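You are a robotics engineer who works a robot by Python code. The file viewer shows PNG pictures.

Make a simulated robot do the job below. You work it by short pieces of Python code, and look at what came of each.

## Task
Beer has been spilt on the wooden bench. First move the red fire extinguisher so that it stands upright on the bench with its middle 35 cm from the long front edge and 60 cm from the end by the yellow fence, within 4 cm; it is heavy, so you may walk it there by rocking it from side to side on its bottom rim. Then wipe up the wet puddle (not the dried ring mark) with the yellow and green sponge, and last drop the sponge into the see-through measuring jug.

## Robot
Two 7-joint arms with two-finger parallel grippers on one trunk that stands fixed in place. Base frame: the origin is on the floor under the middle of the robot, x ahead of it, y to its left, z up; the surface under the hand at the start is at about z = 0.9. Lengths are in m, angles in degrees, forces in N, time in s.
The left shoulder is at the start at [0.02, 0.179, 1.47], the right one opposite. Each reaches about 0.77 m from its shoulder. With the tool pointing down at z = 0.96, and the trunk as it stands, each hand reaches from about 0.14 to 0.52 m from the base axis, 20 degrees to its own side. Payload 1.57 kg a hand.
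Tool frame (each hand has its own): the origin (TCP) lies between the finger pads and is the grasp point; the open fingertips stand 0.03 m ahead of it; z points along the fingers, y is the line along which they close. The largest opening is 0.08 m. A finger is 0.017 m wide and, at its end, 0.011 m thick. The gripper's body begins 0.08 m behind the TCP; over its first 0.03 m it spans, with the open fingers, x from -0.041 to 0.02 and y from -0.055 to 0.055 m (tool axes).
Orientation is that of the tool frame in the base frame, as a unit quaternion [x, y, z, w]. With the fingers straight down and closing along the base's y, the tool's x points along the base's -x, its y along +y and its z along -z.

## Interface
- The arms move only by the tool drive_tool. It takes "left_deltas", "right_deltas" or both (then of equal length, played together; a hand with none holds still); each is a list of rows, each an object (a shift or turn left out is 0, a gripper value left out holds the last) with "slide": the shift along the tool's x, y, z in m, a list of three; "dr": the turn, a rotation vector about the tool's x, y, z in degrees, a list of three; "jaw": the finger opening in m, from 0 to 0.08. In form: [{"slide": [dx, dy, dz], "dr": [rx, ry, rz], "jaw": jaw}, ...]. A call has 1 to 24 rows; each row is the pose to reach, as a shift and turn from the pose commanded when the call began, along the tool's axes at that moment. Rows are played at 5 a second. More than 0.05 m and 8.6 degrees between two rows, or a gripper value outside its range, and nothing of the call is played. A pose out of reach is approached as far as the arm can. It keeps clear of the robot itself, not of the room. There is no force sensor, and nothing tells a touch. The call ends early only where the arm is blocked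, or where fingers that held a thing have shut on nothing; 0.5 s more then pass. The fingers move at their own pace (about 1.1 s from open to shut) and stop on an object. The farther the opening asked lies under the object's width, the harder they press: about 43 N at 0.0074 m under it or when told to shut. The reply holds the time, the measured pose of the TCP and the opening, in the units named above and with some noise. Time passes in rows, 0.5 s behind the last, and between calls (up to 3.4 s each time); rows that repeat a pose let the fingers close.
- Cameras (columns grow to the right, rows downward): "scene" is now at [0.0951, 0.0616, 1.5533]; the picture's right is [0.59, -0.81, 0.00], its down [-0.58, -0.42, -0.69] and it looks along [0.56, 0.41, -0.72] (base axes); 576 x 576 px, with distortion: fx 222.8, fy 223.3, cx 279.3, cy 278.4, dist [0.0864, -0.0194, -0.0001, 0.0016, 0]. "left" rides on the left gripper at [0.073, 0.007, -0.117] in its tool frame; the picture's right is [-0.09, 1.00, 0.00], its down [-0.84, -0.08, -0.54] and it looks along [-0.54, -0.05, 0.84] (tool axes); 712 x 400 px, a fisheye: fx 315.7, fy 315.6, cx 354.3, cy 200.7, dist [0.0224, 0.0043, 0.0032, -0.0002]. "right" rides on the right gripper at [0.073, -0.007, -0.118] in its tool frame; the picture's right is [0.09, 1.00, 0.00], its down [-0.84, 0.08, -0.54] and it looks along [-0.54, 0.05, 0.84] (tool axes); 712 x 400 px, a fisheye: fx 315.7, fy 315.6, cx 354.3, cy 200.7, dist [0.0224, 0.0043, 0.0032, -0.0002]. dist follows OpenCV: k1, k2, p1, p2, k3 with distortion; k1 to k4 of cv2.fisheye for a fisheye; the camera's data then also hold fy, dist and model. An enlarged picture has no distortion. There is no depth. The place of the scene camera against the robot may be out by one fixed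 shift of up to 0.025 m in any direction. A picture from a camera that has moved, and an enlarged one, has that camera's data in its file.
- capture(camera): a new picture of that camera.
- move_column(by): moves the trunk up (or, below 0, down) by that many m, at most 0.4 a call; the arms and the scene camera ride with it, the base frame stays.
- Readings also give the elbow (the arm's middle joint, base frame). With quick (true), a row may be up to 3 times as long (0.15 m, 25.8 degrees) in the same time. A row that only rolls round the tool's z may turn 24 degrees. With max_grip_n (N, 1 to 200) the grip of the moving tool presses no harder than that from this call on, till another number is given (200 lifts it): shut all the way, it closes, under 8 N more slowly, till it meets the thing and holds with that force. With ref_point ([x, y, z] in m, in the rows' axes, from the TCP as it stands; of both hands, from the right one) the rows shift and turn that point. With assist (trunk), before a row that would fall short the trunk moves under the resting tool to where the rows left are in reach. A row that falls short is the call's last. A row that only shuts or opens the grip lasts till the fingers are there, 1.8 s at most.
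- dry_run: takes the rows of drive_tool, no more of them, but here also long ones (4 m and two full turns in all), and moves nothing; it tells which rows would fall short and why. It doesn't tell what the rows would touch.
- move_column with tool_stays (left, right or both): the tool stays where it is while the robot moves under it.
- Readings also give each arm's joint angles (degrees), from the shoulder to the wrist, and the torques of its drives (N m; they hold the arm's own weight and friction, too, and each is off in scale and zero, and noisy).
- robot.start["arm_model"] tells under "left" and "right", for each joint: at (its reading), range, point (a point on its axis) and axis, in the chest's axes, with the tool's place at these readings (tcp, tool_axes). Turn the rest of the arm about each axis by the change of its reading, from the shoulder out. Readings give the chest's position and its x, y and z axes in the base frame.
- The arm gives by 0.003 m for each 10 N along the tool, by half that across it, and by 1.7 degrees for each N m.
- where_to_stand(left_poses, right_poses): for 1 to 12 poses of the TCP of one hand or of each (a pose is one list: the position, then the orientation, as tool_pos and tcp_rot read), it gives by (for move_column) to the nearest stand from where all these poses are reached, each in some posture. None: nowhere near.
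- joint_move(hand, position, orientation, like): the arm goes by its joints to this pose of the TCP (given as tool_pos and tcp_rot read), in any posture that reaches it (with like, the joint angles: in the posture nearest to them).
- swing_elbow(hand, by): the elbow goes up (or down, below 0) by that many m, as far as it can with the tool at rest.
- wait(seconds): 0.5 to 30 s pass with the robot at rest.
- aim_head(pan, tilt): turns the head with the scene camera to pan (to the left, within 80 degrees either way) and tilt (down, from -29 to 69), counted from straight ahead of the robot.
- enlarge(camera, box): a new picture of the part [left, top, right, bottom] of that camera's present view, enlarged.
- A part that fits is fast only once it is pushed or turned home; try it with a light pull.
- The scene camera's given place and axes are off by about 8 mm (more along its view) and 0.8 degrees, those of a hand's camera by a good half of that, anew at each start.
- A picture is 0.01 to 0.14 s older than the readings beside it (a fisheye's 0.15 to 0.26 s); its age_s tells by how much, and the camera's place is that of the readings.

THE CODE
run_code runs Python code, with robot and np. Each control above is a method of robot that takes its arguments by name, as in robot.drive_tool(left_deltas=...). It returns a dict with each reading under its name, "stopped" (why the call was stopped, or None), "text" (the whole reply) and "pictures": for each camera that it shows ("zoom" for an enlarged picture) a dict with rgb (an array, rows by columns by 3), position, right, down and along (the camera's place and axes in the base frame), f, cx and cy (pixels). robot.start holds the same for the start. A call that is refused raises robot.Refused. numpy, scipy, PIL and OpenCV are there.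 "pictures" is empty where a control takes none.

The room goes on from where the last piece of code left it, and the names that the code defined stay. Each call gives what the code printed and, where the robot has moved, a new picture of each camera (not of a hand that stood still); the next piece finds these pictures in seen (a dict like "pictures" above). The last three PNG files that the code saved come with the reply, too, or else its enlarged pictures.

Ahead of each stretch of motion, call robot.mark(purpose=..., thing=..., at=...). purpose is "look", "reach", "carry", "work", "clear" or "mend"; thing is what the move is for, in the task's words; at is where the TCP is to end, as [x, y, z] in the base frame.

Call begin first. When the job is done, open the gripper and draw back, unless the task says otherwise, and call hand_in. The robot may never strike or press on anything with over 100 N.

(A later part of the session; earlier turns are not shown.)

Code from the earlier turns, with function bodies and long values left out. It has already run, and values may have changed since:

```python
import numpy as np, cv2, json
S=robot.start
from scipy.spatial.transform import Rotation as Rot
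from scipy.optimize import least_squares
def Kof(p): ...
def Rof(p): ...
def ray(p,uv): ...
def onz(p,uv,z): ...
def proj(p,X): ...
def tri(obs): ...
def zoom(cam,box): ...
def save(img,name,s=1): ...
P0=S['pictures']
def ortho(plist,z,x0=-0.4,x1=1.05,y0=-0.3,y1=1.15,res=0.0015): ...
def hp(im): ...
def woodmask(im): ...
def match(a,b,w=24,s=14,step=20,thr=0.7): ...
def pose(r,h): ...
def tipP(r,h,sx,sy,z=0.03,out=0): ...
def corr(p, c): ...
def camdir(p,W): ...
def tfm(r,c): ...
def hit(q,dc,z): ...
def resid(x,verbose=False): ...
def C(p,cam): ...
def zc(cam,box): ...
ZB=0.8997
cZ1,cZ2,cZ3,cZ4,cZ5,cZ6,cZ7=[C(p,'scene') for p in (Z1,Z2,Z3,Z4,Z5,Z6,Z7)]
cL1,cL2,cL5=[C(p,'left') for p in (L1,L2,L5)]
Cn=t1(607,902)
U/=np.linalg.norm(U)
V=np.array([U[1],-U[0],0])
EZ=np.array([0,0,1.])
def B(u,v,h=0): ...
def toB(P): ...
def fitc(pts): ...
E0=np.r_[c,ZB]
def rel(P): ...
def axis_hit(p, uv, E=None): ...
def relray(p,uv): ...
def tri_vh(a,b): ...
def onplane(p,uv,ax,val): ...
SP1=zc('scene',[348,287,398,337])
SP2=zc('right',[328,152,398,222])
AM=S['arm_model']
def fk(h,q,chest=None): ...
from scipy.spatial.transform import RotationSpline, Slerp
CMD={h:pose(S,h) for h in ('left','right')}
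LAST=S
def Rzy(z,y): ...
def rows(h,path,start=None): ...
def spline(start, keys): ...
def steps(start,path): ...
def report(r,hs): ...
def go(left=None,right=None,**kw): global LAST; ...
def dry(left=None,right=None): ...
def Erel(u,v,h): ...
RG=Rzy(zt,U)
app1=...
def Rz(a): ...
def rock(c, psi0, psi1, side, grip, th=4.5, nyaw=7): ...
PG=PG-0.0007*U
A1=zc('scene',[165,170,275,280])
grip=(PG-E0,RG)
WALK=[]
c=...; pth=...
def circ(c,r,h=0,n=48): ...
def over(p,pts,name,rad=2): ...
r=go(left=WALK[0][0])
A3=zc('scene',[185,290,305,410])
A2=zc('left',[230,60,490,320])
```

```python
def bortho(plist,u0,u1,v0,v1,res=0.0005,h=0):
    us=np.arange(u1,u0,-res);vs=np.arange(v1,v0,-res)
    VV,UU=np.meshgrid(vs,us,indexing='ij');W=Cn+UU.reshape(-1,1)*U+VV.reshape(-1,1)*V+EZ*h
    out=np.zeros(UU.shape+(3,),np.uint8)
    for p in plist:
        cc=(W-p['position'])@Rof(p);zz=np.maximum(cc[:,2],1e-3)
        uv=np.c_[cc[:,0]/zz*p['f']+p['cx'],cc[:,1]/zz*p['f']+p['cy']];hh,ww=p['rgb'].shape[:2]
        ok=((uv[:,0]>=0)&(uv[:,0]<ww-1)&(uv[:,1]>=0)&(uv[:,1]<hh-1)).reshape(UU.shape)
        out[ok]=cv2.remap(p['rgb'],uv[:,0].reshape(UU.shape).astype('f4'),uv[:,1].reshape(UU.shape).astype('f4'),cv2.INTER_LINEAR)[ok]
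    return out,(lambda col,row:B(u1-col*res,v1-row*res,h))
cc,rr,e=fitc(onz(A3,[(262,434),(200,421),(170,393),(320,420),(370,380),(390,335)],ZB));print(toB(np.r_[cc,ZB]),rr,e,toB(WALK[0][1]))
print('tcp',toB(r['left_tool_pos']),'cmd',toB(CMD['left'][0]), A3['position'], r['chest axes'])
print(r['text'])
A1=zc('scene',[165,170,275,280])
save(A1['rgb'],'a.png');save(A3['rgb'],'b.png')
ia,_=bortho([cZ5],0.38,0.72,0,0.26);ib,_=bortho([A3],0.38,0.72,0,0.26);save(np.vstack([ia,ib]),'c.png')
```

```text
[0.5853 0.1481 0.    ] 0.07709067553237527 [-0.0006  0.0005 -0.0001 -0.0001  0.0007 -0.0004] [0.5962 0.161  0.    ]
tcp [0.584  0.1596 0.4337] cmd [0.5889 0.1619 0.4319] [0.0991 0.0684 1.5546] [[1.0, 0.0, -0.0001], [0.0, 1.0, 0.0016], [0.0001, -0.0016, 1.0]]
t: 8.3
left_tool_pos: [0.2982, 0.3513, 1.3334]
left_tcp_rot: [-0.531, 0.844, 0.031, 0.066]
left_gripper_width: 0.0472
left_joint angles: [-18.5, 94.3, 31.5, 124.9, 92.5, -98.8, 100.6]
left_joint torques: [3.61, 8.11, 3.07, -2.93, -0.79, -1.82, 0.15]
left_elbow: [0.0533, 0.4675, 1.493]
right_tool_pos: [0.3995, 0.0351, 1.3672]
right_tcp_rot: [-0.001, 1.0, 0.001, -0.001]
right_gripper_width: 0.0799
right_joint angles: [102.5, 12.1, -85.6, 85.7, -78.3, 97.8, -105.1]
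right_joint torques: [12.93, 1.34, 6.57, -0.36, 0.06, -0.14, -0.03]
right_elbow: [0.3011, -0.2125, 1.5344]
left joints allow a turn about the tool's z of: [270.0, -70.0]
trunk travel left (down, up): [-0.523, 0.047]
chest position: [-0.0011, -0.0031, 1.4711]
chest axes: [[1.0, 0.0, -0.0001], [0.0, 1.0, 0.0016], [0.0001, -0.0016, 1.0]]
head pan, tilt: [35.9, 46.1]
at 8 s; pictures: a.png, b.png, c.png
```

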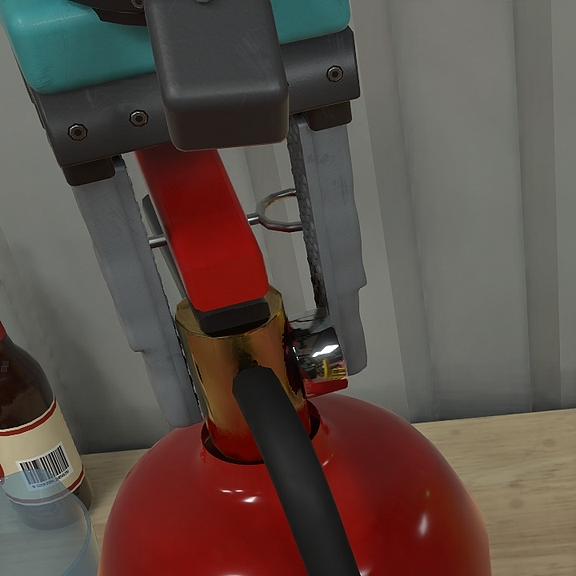

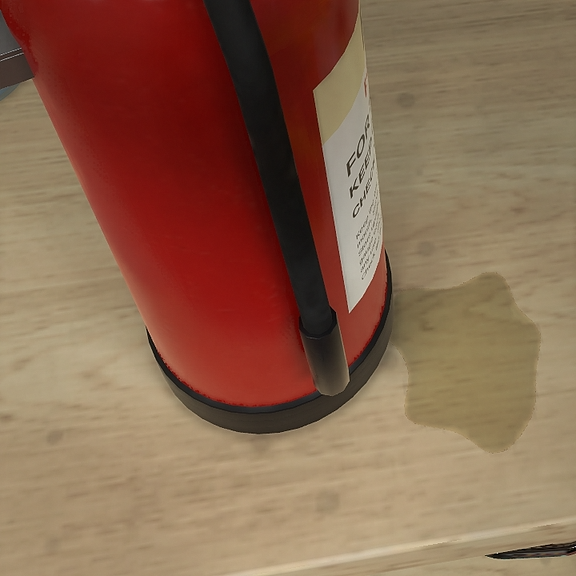

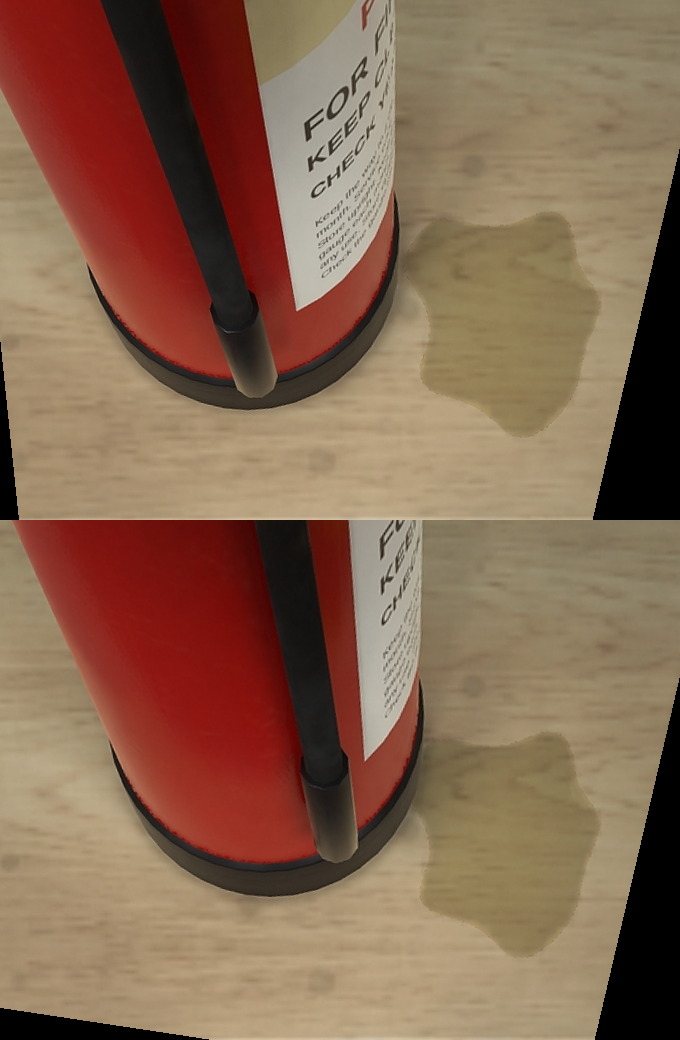

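```python
def jac(h,q):
    m=AM[h];R=np.eye(3);t=np.zeros(3);pts=[];axs=[]
    for i in range(7):
        p=np.array(m['point'][i]);a=np.array(m['axis'][i]);a=a/np.linalg.norm(a)
        pts.append(R@p+t);axs.append(R@a)
        Ri=Rot.from_rotvec(a*np.radians(q[i]-m['at'][i])).as_matrix();t=t+R@(p-Ri@p);R=R@Ri
    tcp=R@np.array(m['tcp'])+t;pts=np.array(pts);axs=np.array(axs)
    return np.c_[np.cross(axs,tcp-pts),axs],pts,axs,tcp
def greg(h,q):
    J,pts,axs,tcp=jac(h,q);cols=[]
    for P,n in ((pts[3],3),(pts[5],4),(pts[4],4),(tcp,7)):
        v=np.cross(axs,P-pts)[:,2]*9.81;v[n:]=0;cols.append(v)
    return np.array(cols).T
GD=[('left',S['left_joint angles'],S['left_joint torques']),('right',S['right_joint angles'],S['right_joint torques']),
('left',[11.3,102.6,13.7,128.6,107.5,-100.5,84.0],[5.05,7.8,4.27,-2.55,-0.01,-0.08,0.01]),('left',[7.4,83.2,12.4,132.5,90.0,-108.7,85.5],[5.21,7.85,4.64,-0.88,-0.12,-0.02,0.05])]
A_=np.vstack([greg(h,q) for h,q,t in GD]);b_=np.concatenate([t for h,q,t in GD]);gm=np.linalg.lstsq(A_,b_,rcond=None)[0];print(gm,(A_@gm-b_).reshape(-1,7))
def wrench(r,h):
    q=r[h+'_joint angles'];d=np.array(r[h+'_joint torques'])-greg(h,q)@gm;J=jac(h,q)[0];W=np.diag([1,1,1,1,3,3,3])
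    w=np.linalg.lstsq(W@J,W@d,rcond=None)[0]
    print(h,'pushes (u,v,z)',np.round([w[:3]@U,w[:3]@V,w[2]],1),'torque',np.round([w[3:]@U,w[3:]@V,w[5]],2),'res',np.round(J@w-d,2));return w
wrench(r,'left')
print(cZ5['position'],A3['position'])
print([toB(tri([(A1,a),(A2,b)])[0]) for a,b in (((184,279),(312,425)),((263,270),(510,414)))],[tri([(A1,a),(A2,b)])[1] for a,b in (((184,279),(312,425)),((263,270),(510,414)))])
print([toB(tri([(A1,a),(A2,b)])[0]) for a,b in (((184,279),(510,414)),((263,270),(312,425)))],[tri([(A1,a),(A2,b)])[1] for a,b in (((184,279),(510,414)),((263,270),(312,425)))])
print('label',toB(onz(A3,(313,91),1.191)),toB(onz(A3,(347,316),0.9919)),'before',toB(onz(cZ5,(221,76),1.191)),toB(onz(cZ5,(275,306),0.9919)))
B1=zc('right',[440,0,600,130])
```

```text
[ 1.8409  2.2142  0.2145 -0.3411] [[ 0.1008 -0.1042  0.8186  0.1563 -0.0407  0.0301 -0.05  ]
 [-0.26   -0.32   -0.4067 -0.8579 -0.0405  0.1196 -0.02  ]
 [-0.5349 -0.0283  0.4762  0.4584  0.108   0.0713 -0.01  ]
 [-0.2094  0.2791  0.2012  0.3147  0.214   0.0121 -0.05  ]]
left pushes (u,v,z) [ 2.7  8.1 -3.5] torque [0.99 1.37 0.38] res [-0.09 -0.01  0.1   0.   -0.   -0.    0.  ]
[0.099  0.0706 1.5548] [0.0991 0.0684 1.5546]
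[array([0.5842, 0.1404, 0.4646]), array([0.5757, 0.1135, 0.485 ])] [[0.012579405048702042, 0.01257940504870201], [0.008352084532684932, 0.00835208453268505]]
[array([0.5965, 0.1381, 0.463 ]), array([0.5752, 0.154 , 0.4545])] [[0.00011016543785280734, 0.00011016543785261835], [0.0009682018542832428, 0.0009682018542830816]]
label [0.5375 0.0962 0.2913] [0.5368 0.0928 0.0922] before [0.5653 0.065  0.2913] [0.5651 0.0645 0.0922]
at 8 s; pictures: 065_zoom.png
```

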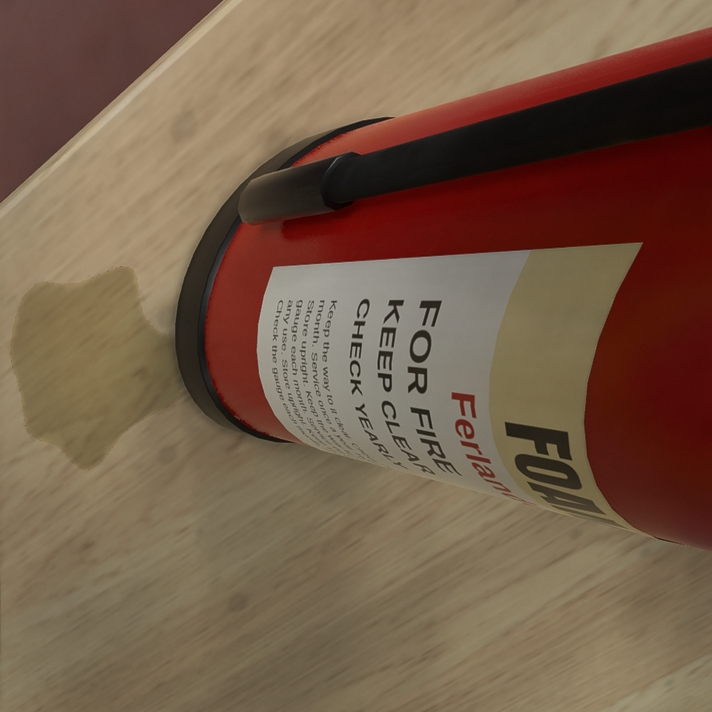

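```python
def fitfix(pts,R=0.0778):
    s=least_squares(lambda c:np.linalg.norm(pts[:,:2]-c,axis=1)-R,fitc(pts)[0]);return np.r_[s.x,ZB],s.fun
pa=onz(A3,[(262,434),(200,421),(170,393),(320,420),(370,380),(390,335)],ZB+0.0015);pb=onz(B1,[(175,320),(183,375),(215,420),(188,255),(225,200)],ZB+0.001)
for p in (pa,pb,np.vstack([pa,pb])):
    c1,e=fitfix(p);print(toB(c1),e)
psi=17.8
gp=c1+Rz(psi).apply(grip[0]-0.001*V);gR=Rz(psi)*grip[1]
print(toB(gp),toB(CMD['left'][0]))
p0,R0=CMD['left'];sl=Slerp([0,1],Rot.concatenate([R0,gR]))
pth=[[p0+(gp-p0)*s,sl(s),j] for s,j in ((0.25,0.0),(0.5,0.054),(0.55,0.054),(0.8,0.054),(1,0.054),(1,0.0))]
robot.mark(purpose='mend',thing='red fire extinguisher',at=[float(v) for v in gp])
r=go(left=pth);wrench(r,'left')
A3=zc('scene',[185,290,305,410]);over(A3,circ(c1,0.0778),'a.png',1)
A2=zc('left',[230,60,490,320]);save(A2['rgb'],'b.png')
```

```text
[0.5852 0.1485 0.    ] [-0.0004  0.0005 -0.0005  0.0001  0.0007 -0.0008]
[0.5885 0.1466 0.    ] [ 0.0001 -0.0006 -0.0001  0.0016 -0.0013]
[0.5868 0.1481 0.    ] [-0.001  -0.0008 -0.002   0.0003  0.0016  0.0006 -0.0007 -0.0021 -0.0022  0.0017 -0.0004]
[0.5791 0.1477 0.4319] [0.5889 0.1619 0.4319]
left pos [0.2942 0.3385 1.3311] err [ 0.001  -0.001  -0.0005] rot err [ 0.1 -0.1 -0.1] w 0.0468 
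  q [-19.2, 96.8, 31.0, 127.4, 94.3, -96.9, 102.3] tq [5.94, 8.76, 4.88, -1.51, 0.32, -1.2, -0.02] elb [0.0607, 0.4679, 1.508]
t 10.5 chest [0.0019, 0.0, 1.4696] stopped None
left pushes (u,v,z) [-0.6  1.3  4.4] torque [0.73 1.27 0.18] res [-0.3  -0.06  0.34  0.   -0.   -0.01  0.  ]
at 11 s; pictures: scene, left, a.png, b.png
```

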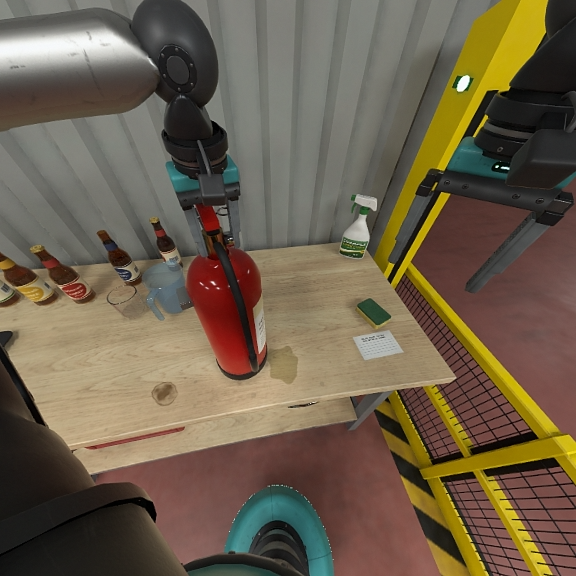

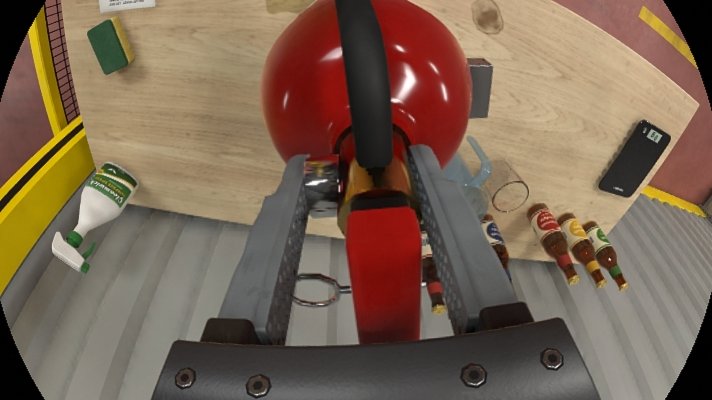

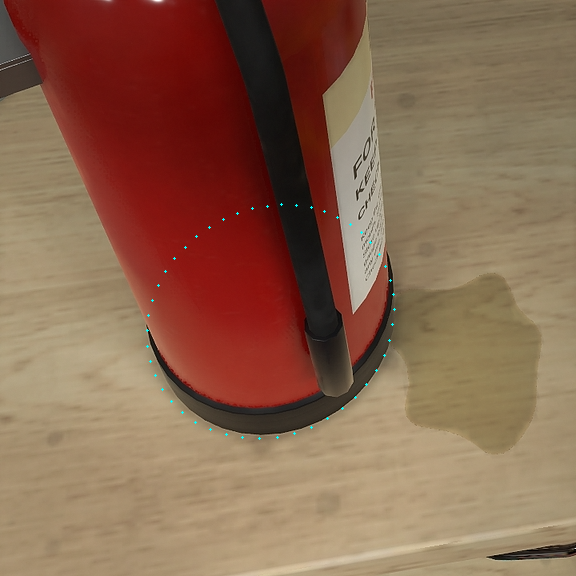

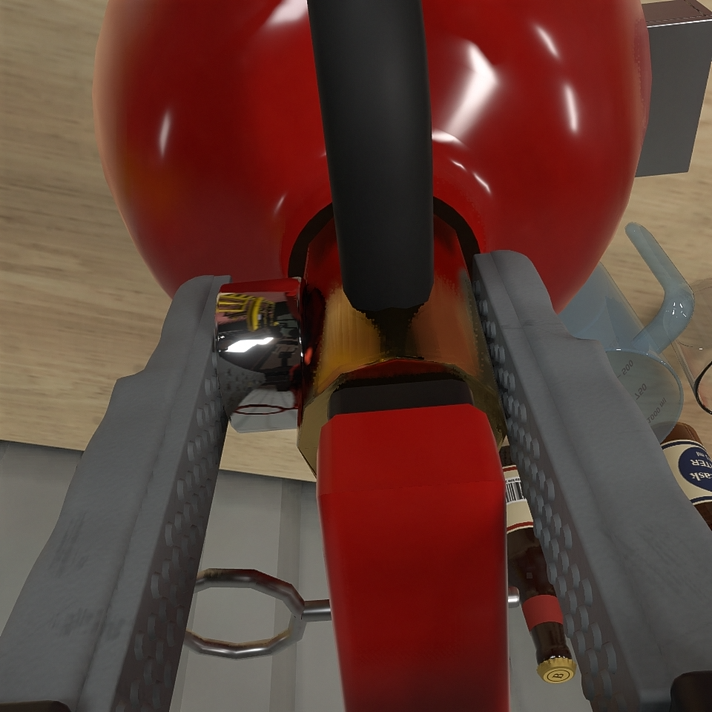

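```python
def ease(n,k=0.6):
    s=np.arange(1,n+1)/n;return (1-k)*s+k*(1-np.cos(np.pi*s))/2
class Step:
    def __init__(s,c,phi,side,head=0,hand=None,r=0.0778):
        s.a0=Rz(head-phi/2).apply(side*U);s.P=c+r*s.a0;s.ax=np.cross(EZ,s.a0);s.phi=phi;s.c=c
        s.gp,s.gR=CMD['left'] if hand is None else hand
    def M(s,th,y): return Rz(s.phi*y)*Rot.from_rotvec(s.ax*np.radians(th))
    def at(s,th,y): M=s.M(th,y);return [s.P+M.apply(s.gp-s.P),M*s.gR,None]
    def pts(s,th,y,X): return s.P+s.M(th,y).apply(X-s.P)
c1=B(0.5857,0.150);st=Step(c1,-39,-1,head=4)
robot.mark(purpose='carry',thing='red fire extinguisher',at=[float(v) for v in WALK[-1][0][-1][0]])
r=go(left=[st.at(6*s,0) for s in ease(6)]);wrench(r,'left')
print('err b',toB(r['left_tool_pos'])-toB(CMD['left'][0]),r['chest axes'])
A3=zc('scene',[185,290,305,410]);over(A3,np.vstack([st.pts(6,0,circ(c1,0.0778)),st.P]),'a.png',1)
A2=zc('left',[230,60,490,320]);save(A2['rgb'],'b.png')
B1=zc('right',[440,0,600,130]);over(B1,np.vstack([st.pts(6,0,circ(c1,0.0778)),st.P]),'c.png',1)
```

```text
left pos [0.3335 0.3233 1.3346] err [-0.0019  0.0008 -0.0022] rot err [-0.6 -0.3  0.1] w 0.0468 
  q [-30.9, 115.8, 33.1, 115.9, 103.6, -86.8, 100.8] tq [9.24, 7.34, 5.81, -2.18, -0.34, 0.22, 0.06] elb [0.1108, 0.4377, 1.574]
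t 12.0 chest [-0.0005, -0.0001, 1.4695] stopped None
left pushes (u,v,z) [-3.1  0.7  2.2] torque [-0.26  0.54  0.09] res [-0.47 -0.31  0.68 -0.   -0.03 -0.04  0.01]
err b [ 0.0019 -0.0008 -0.0022] [[1.0, 0.0001, 0.0003], [-0.0001, 1.0, -0.0003], [-0.0003, 0.0003, 1.0]]
at 12 s; pictures: scene, left, a.png, b.png, c.png
```

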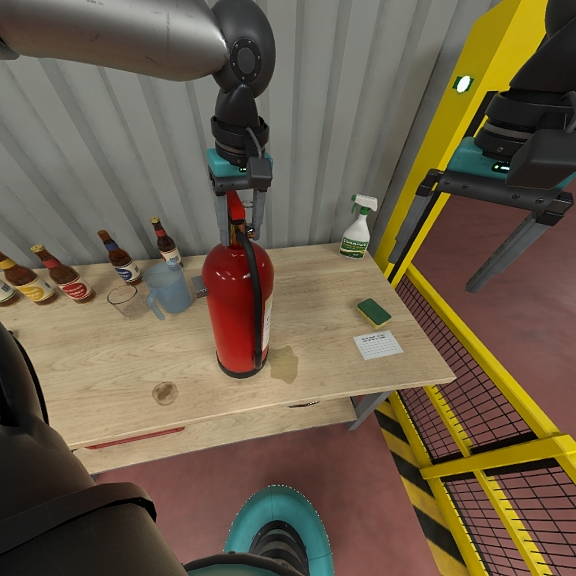

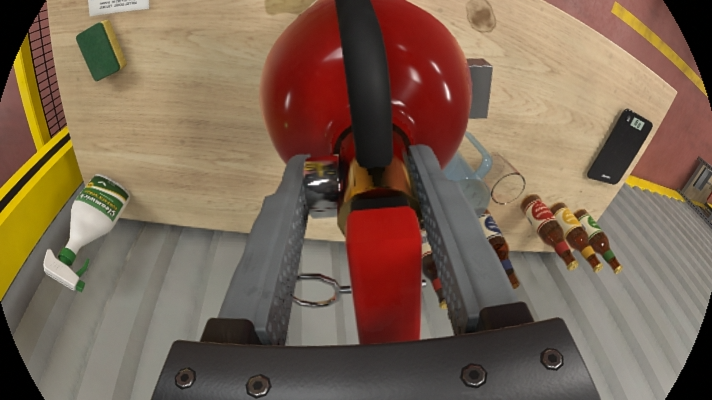

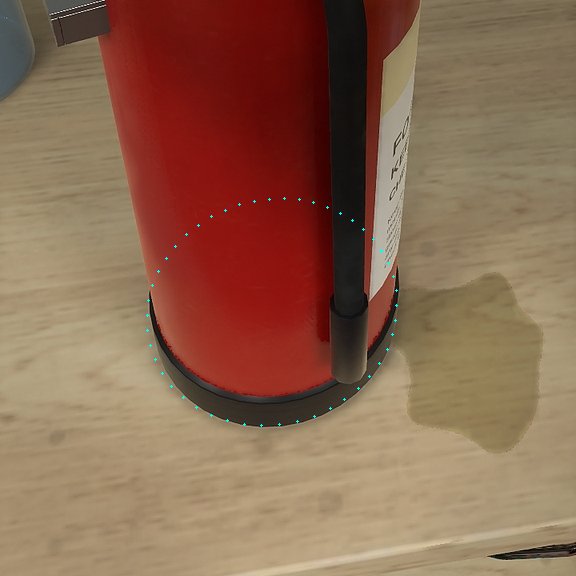

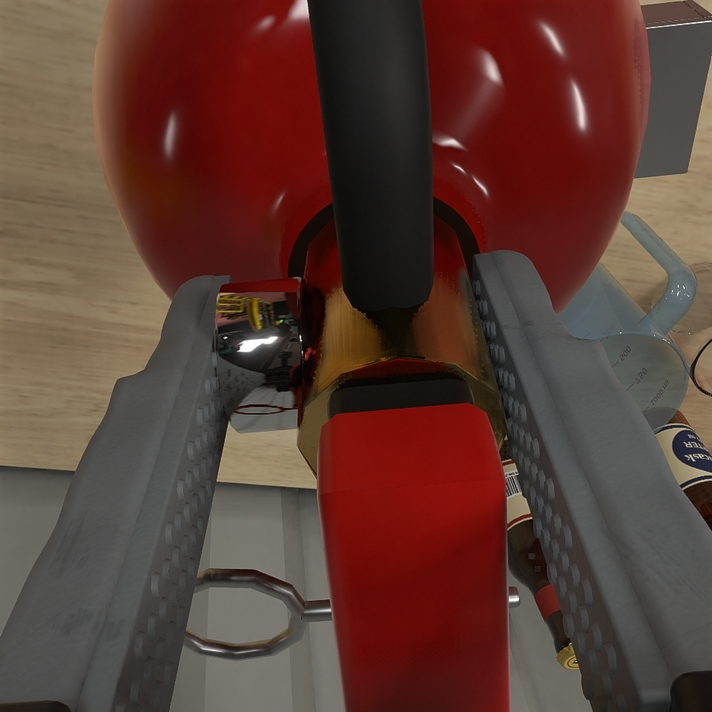

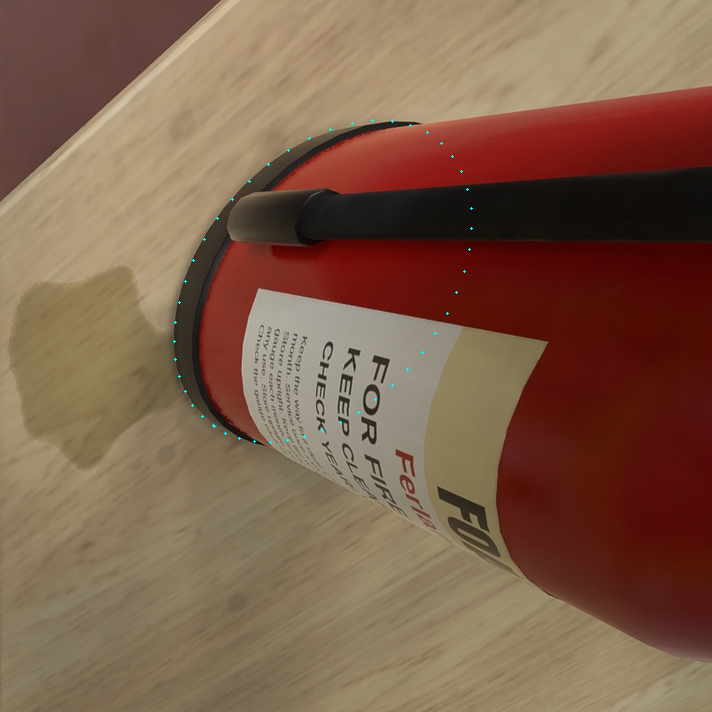

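```python
J2=zc('scene',[125,250,205,330])
r=go(left=[st.at(6,y) for y in ease(10)]+[st.at(6*(1-s),1) for s in ease(5)]);wrench(r,'left')
c2=st.pts(0,1,c1);print(toB(c2))
print('err b',toB(r['left_tool_pos'])-toB(CMD['left'][0]),r['chest axes'])
A3=zc('scene',[185,280,305,400]);over(A3,circ(c2,0.0778),'a.png',1)
A2=zc('left',[230,60,490,320]);save(A2['rgb'],'b.png');save(J2['rgb'],'c.png')
```

```text
left pos [0.3213 0.3741 1.3313] err [-0.0016 -0.0039 -0.0003] rot err [-0.5  0.1 -0.1] w 0.0468 
  q [-18.2, 91.8, 31.3, 117.5, 91.9, -95.6, 51.5] tq [6.69, 9.08, 5.29, -2.81, -1.81, -0.67, -0.08] elb [0.0516, 0.47, 1.4846]
t 15.6 chest [-0.0003, -0.0015, 1.4712] stopped None
left pushes (u,v,z) [ 7.2  7.1 -0. ] torque [-0.15 -0.36 -0.12] res [-0.59 -0.03  0.62  0.   -0.   -0.    0.  ]
[0.5893 0.2018 0.    ]
err b [-0.0017 -0.0039 -0.0003] [[1.0, 0.0, 0.0002], [0.0, 1.0, 0.0012], [-0.0002, -0.0012, 1.0]]
at 16 s; pictures: scene, left, a.png, b.png, c.png
```

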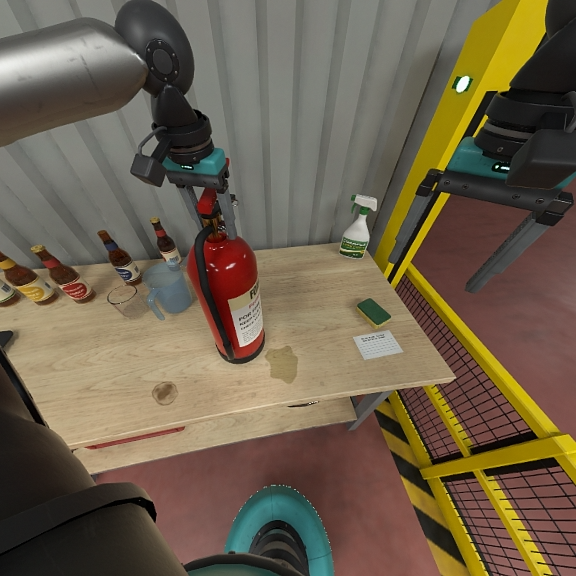

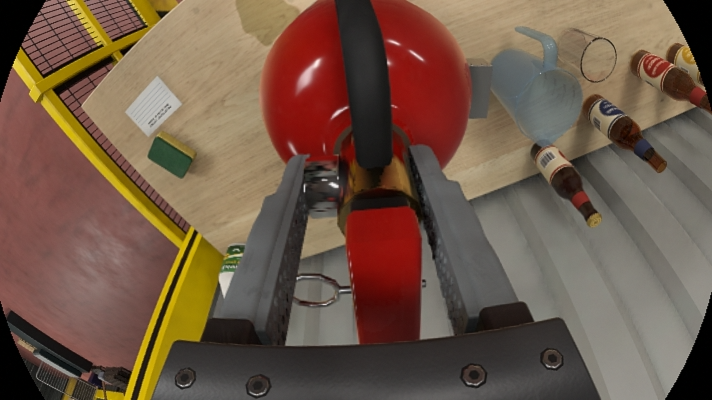

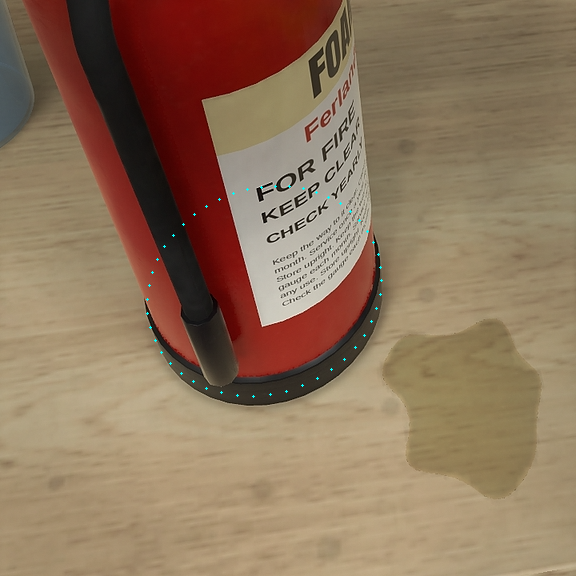

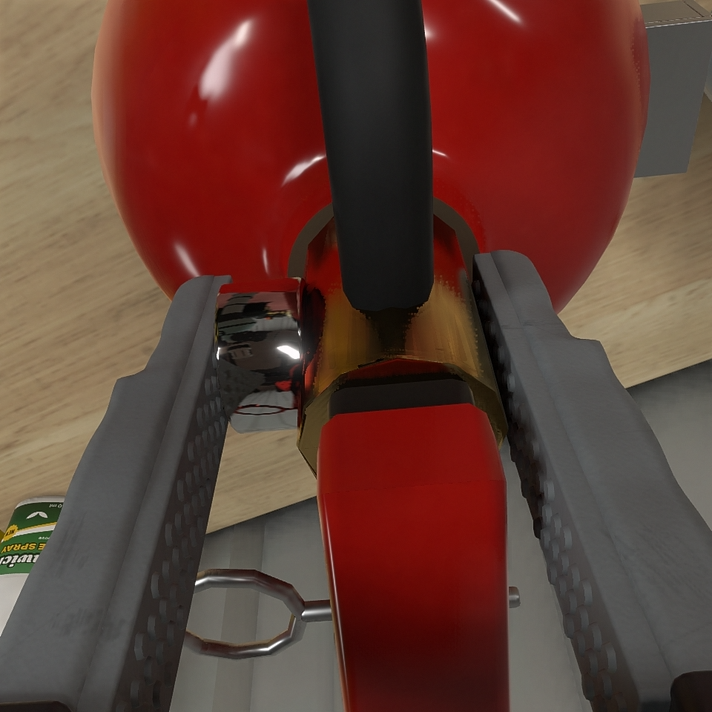

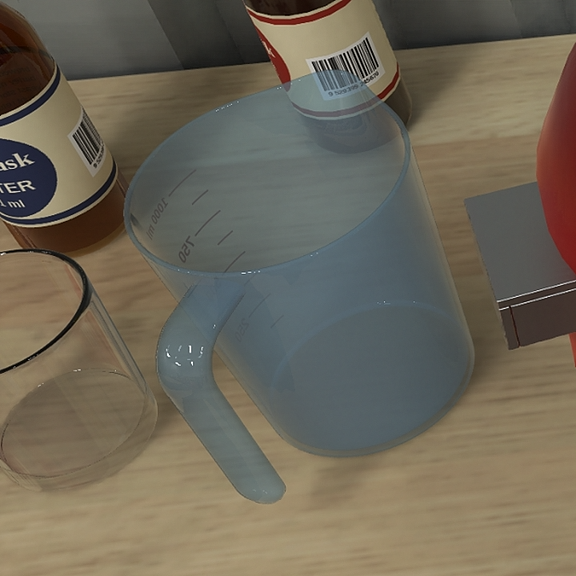

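```python
def basefit(p,c0,show=None):
    # radial search for the dark foot's outer edge on the side that faces the camera
    g=cv2.GaussianBlur(p['rgb'][...,1].astype('f4'),(0,0),0.8);d=p['position']-c0;a0=np.arctan2(d[1],d[0]);pts=[]
    for a in a0+np.radians(np.arange(-66,67,6)):
        rs=np.arange(0.105,0.055,-0.00025);W=c0+np.c_[rs*np.cos(a),rs*np.sin(a),0*rs];uv=proj(p,W).astype('f4')
        v=cv2.remap(g,uv[None,:,0],uv[None,:,1],cv2.INTER_LINEAR)[0];k=np.argmax(v<0.5*np.median(v[:20]))
        if k>0: pts.append(W[k])
    c,e=fitfix(np.array(pts));print('base',toB(c),len(pts),'rms',e.std().round(4));return c
basefit(cZ5,E0)
grip2=(Rz(-17.8).apply(gp-c1),Rz(-17.8)*gR);psi=17.8-39
c2m=basefit(A3,c2)
def handfor(c,psi): return c+Rz(psi).apply(grip2[0]),Rz(psi)*grip2[1]
def dostep(c,psi,phi,side,head,r_eff=0.070,th=6,n=10):
    hd=handfor(c,psi);st=Step(c,phi,side,head,hand=hd,r=r_eff);off=CMD['left'][0]-hd[0]
    up=[st.at(th*s,0) for s in ease(5)]
    for w,s in zip(up,ease(5)): w[0]=w[0]+off*max(0,1-2*s)
    pth=up+[st.at(th,y) for y in ease(n)]+[st.at(th*(1-s),1) for s in ease(5)]
    t=robot.dry_run(left_deltas=rows('left',pth))['text'];print(t,steps(CMD['left'],pth))
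    assert 'every row' in t
    r=go(left=pth);wrench(r,'left');cn=st.pts(0,1,c);print('planned',toB(cn))
    uv=proj(C(P0['scene'],'scene'),cn)[0];A3=zc('scene',[uv[0]-55,uv[1]-55,uv[0]+55,uv[1]+55]);cm=basefit(A3,cn);over(A3,circ(cm,0.0778),'a.png',1)
    A2=zc('left',[230,60,490,320]);save(A2['rgb'],'b.png')
    return cm,psi+phi
print('jug foot',toB(onz(J2,[(340,457),(475,350),(440,425)],ZB)))
c3,psi=dostep(c2m,psi,44,1,4)
```

```text
base [0.5968 0.1345 0.    ] 23 rms 0.0019
base [0.5879 0.1966 0.    ] 23 rms 0.0011
jug foot [[0.8182 0.3336 0.    ]
 [0.761  0.3926 0.    ]
 [0.7726 0.3462 0.    ]]
every row is in reach (np.float64(0.01218437196320427), np.float64(5.839024325749326))
left pos [0.3575 0.4097 1.3308] err [-0.0025 -0.0038 -0.0008] rot err [ 0.2  0.  -0.3] w 0.0468 
  q [-27.8, 106.4, 29.5, 103.3, 96.2, -87.1, 88.4] tq [7.7, 8.46, 4.91, -3.93, -1.3, -0.01, -0.05] elb [0.0855, 0.453, 1.5461]
t 20.0 chest [-0.001, -0.0013, 1.4691] stopped None
left pushes (u,v,z) [ 0.4 11.5 -0.4] torque [1.1  0.54 0.08] res [-0.37 -0.19  0.54 -0.   -0.02 -0.03  0.  ]
planned [0.5916 0.2489 0.    ]
base [0.59   0.2459 0.    ] 23 rms 0.0014
at 20 s; pictures: scene, left, a.png, b.png
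```

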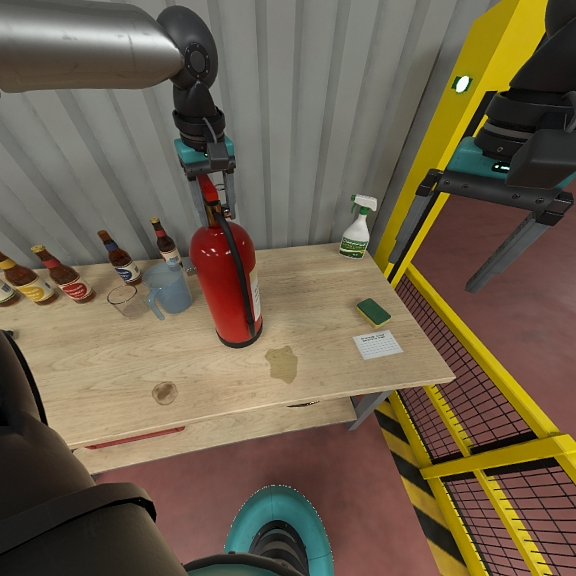

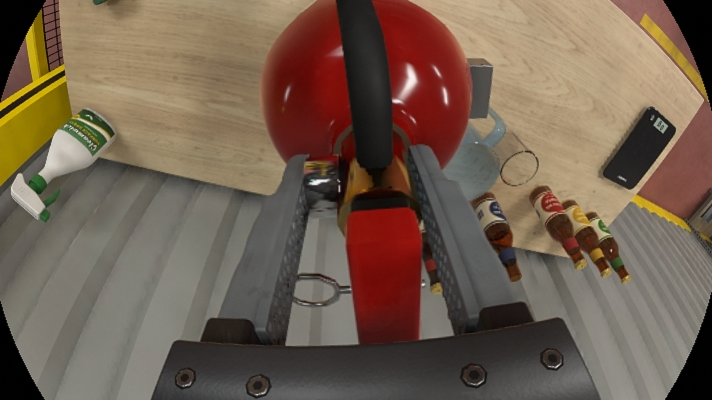

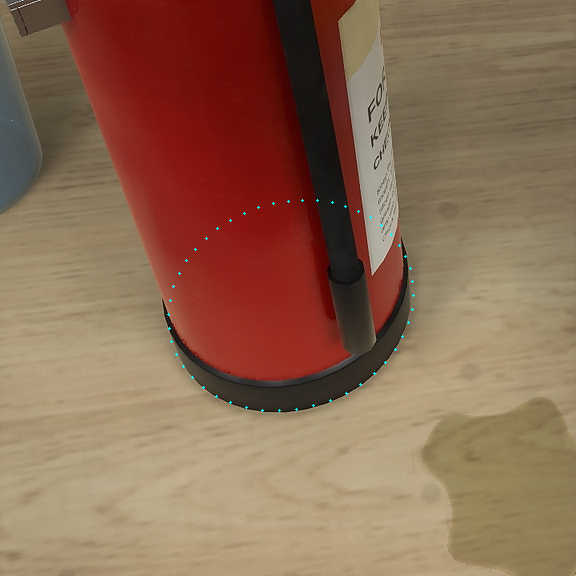

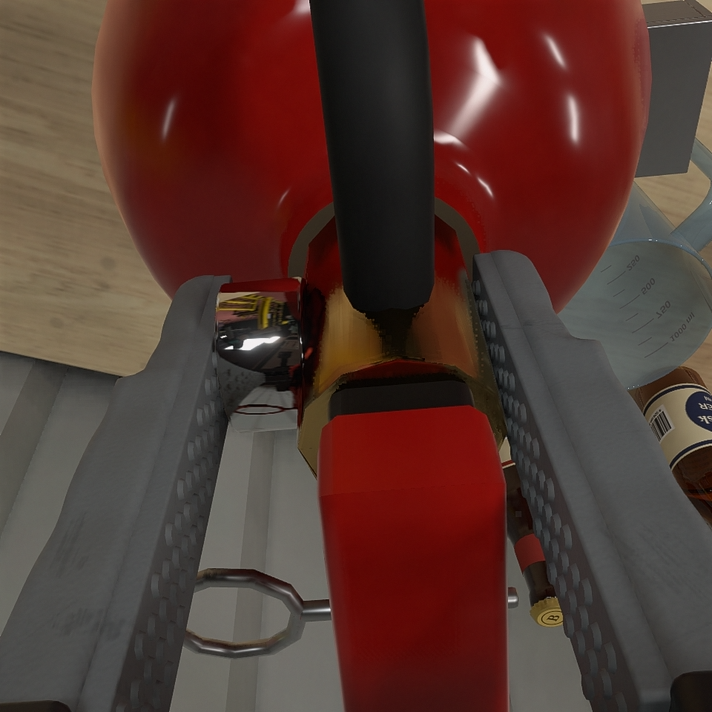

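```python
c4,psi=dostep(c3,psi,-50,-1,5,r_eff=0.068)
```

```text
every row is in reach (np.float64(0.01213032658400677), np.float64(6.635254915624234))
left pos [0.3923 0.4507 1.3324] err [ 0.002  -0.0027  0.0008] rot err [-0.8 -0.6 -0.2] w 0.0468 
  q [-33.4, 105.7, 33.7, 89.2, 100.5, -81.6, 25.4] tq [6.88, 8.29, 3.6, -3.09, -1.42, -1.23, -0.04] elb [0.0914, 0.4571, 1.5347]
t 24.4 chest [0.0014, -0.0001, 1.4694] stopped None
left pushes (u,v,z) [ 4.5  6.3 -0.6] torque [ 0.83  0.86 -0.  ] res [-0.31 -0.13  0.47 -0.   -0.02 -0.02  0.  ]
planned [0.595  0.3032 0.    ]
base [0.5855 0.3027 0.    ] 23 rms 0.0007
at 24 s; pictures: scene, left, a.png, b.png
```

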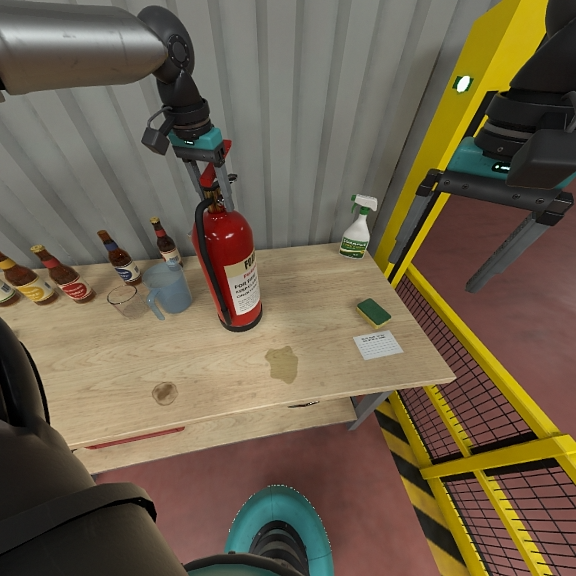

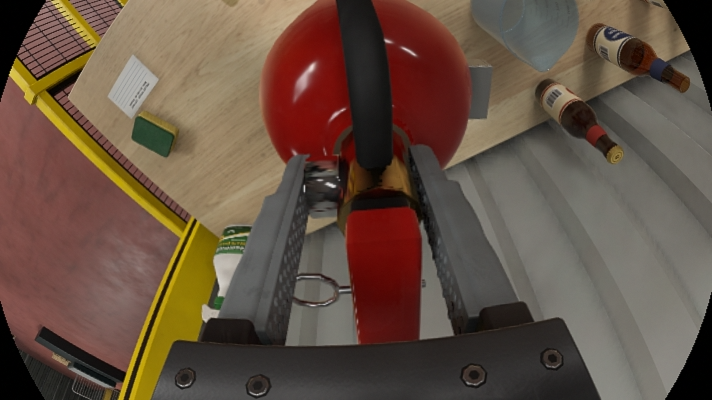

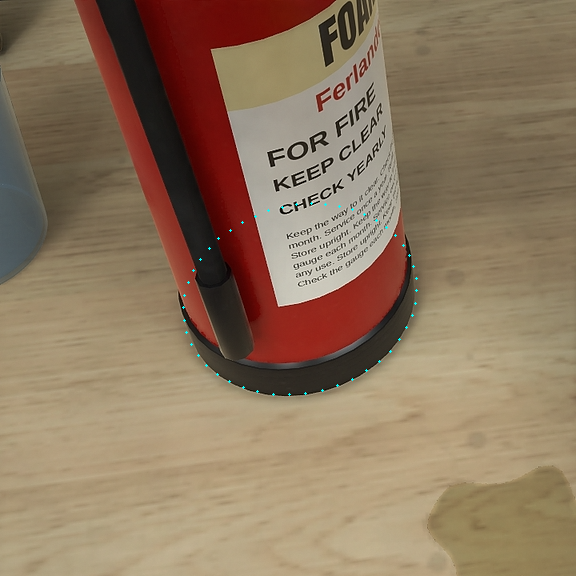

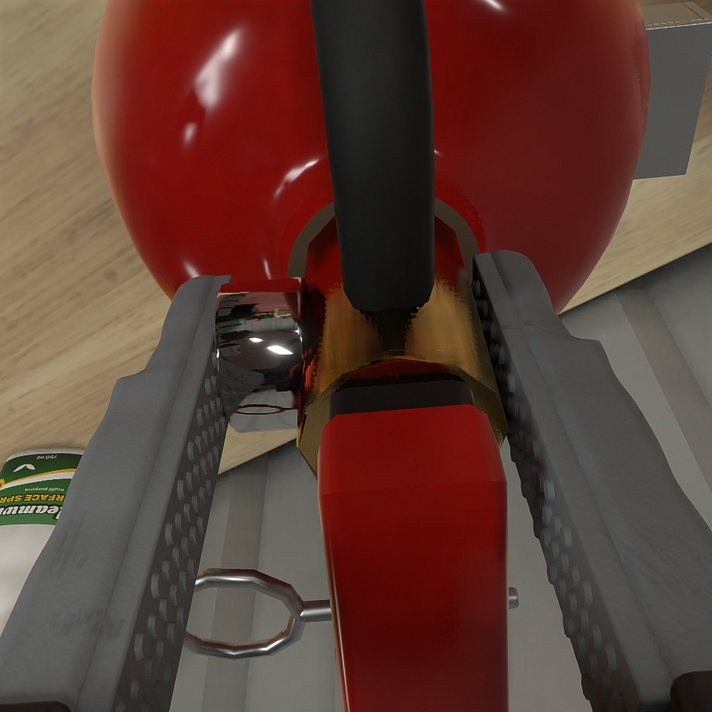

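```python
J3=zc('left',[460,0,600,110])
c4=B(0.587,0.302)
c5,psi=dostep(c4,psi,44,1,16,r_eff=0.068)
print('err b',toB(LAST['left_tool_pos'])-toB(CMD['left'][0]))
save(J3['rgb'],'c.png')
```

```text
every row is in reach (np.float64(0.012167424427238232), np.float64(5.839024325749322))
left pos [0.4238 0.4895 1.3308] err [-0.0015 -0.002  -0.0008] rot err [-0.1  0.1 -0.5] w 0.0468 
  q [-46.0, 117.4, 35.6, 71.1, 105.2, -79.7, 60.0] tq [11.27, 7.21, 5.15, -3.76, -0.81, 1.1, 0.12] elb [0.1427, 0.4306, 1.5585]
t 28.8 chest [-0.0017, -0.001, 1.4705] stopped None
left pushes (u,v,z) [1.2 5.8 0.8] torque [-0.26 -0.34  0.07] res [-0.28 -0.18  0.58 -0.   -0.04 -0.03  0.01]
planned [0.601 0.351 0.   ]
base [0.6009 0.3492 0.    ] 23 rms 0.0007
err b [-0.0004 -0.0025 -0.0008]
at 29 s; pictures: scene, left, a.png, b.png, c.png
```

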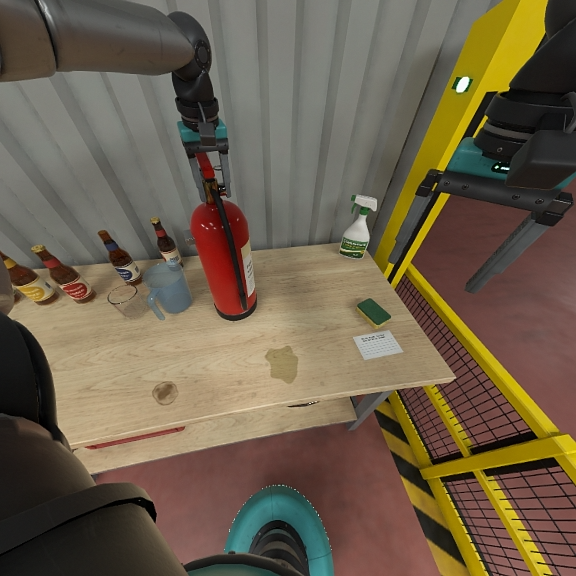

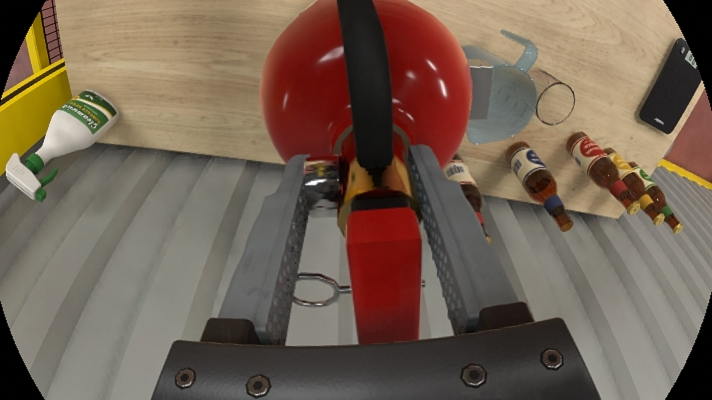

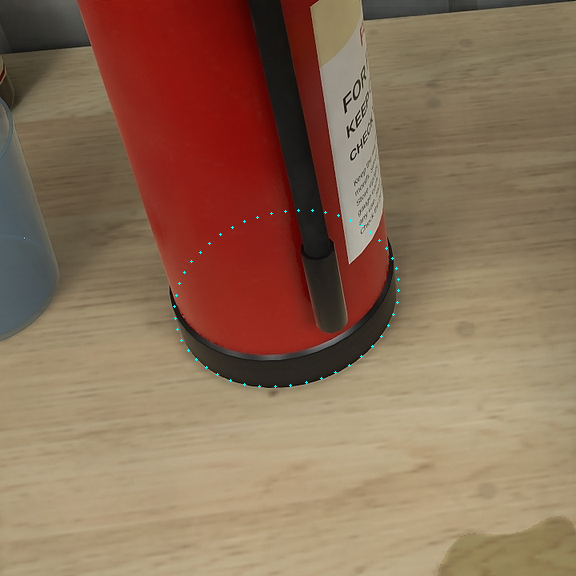

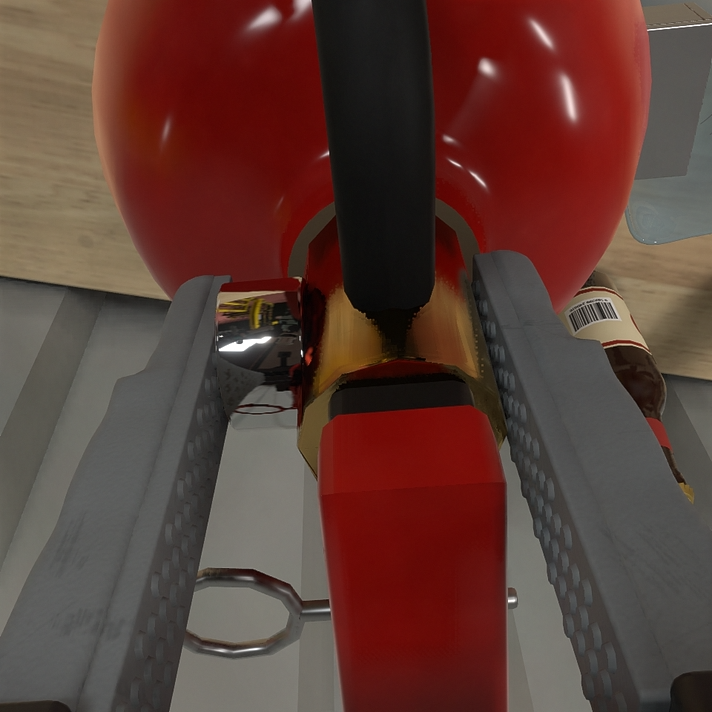

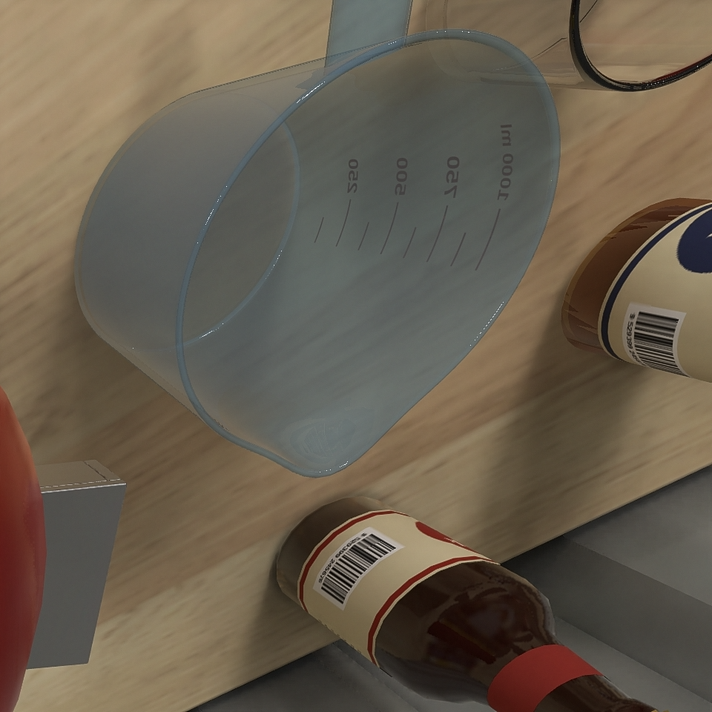

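```python
rimobs=[(J2,[(125,210),(150,262),(215,274),(300,259),(370,217),(410,145),(150,160)]),(J3,[(181,330),(215,205),(300,97),(440,33),(530,65),(559,150),(520,272)]),(cL1,[(190,500),(222,418),(290,382),(333,425),(318,482)])]
def rr(x): return np.concatenate([np.linalg.norm(onz(p,uv,x[2])[:,:2]-x[:2],axis=1)-x[3] for p,uv in rimobs])
s=least_squares(rr,[0.3,0.68,1.04,0.055]);JUG=s.x;print('rim',JUG,toB(JUG[:3]),s.fun)
cc,r_,e=fitc(np.vstack([onz(J2,[(340,457),(475,360),(440,425),(285,437)],ZB),onz(J3,[(75,265),(105,175),(175,102),(95,333)],ZB)]));print('foot',cc,toB(np.r_[cc,ZB]),r_,e)
cs=[tri([(SP1,a),(SP2,b)]) for a,b in (((118,210),(574,378)),((256,129),(450,557)),((491,340),(134,410)),((345,432),(252,215)))]
for P,e in cs: print(P,e)
for z in (0.931,):
    oa,ta=ortho([SP1],z,0.58,0.74,0.0,0.16,0.00025);ob,_=ortho([SP2],z,0.58,0.74,0.0,0.16,0.00025)
oc,_=ortho([SP1],ZB,0.58,0.74,0.0,0.16,0.00025);od,_=ortho([SP2],ZB,0.58,0.74,0.0,0.16,0.00025)
save(np.vstack([np.hstack([oa,ob]),np.hstack([oc,od])]),'a.png')
cS,cR=C(P0['scene'],'scene'),C(P0['right'],'right')
P,e=tri([(cS,(565,436)),(cR,(160,156))]);print('fence post top',P,toB(P),e)
print('glass rim',toB(tri([(cZ3,(259,199)),(cL1,(367,305))])[0]),'porter top',toB(tri([(cZ3,(220,70)),(cL1,(712,368))])[0]))
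F1=zc('scene',[380,250,576,576]);save(F1['rgb'],'b.png')
```

```text
rim [0.2976 0.6703 1.0423 0.0588] [0.8115 0.3832 0.1426] [ 0.0001  0.0017 -0.0007 -0.0005 -0.0005  0.0016 -0.001   0.0002  0.0003  0.0002 -0.0011 -0.0008  0.0004 -0.0001 -0.0015  0.001   0.0005  0.0008
 -0.0007]
foot [0.2991 0.6692] [0.8097 0.3835 0.    ] 0.04994119394688958 [ 0.0007 -0.0005  0.0026  0.0002 -0.0008 -0.0022 -0.0007  0.0005]
[0.6473 0.1302 0.9306] [0.0004354818909159712, 0.0004354818909160166]
[0.7043 0.1079 0.9282] [0.00016422741197693325, 0.00016422741197694293]
[0.6686 0.0248 0.9278] [0.0004241801504574276, 0.000424180150457378]
[0.6109 0.0486 0.9306] [0.0005028750033995498, 0.0005028750033996001]
fence post top [ 0.685  -0.4716  0.7813] [-0.2734 -0.143  -0.1184] [0.0012560750518874498, 0.0012560750518872796]
glass rim [0.9478 0.3654 0.0916] porter top [0.9805 0.5107 0.2287]
at 29 s; pictures: a.png, b.png
```

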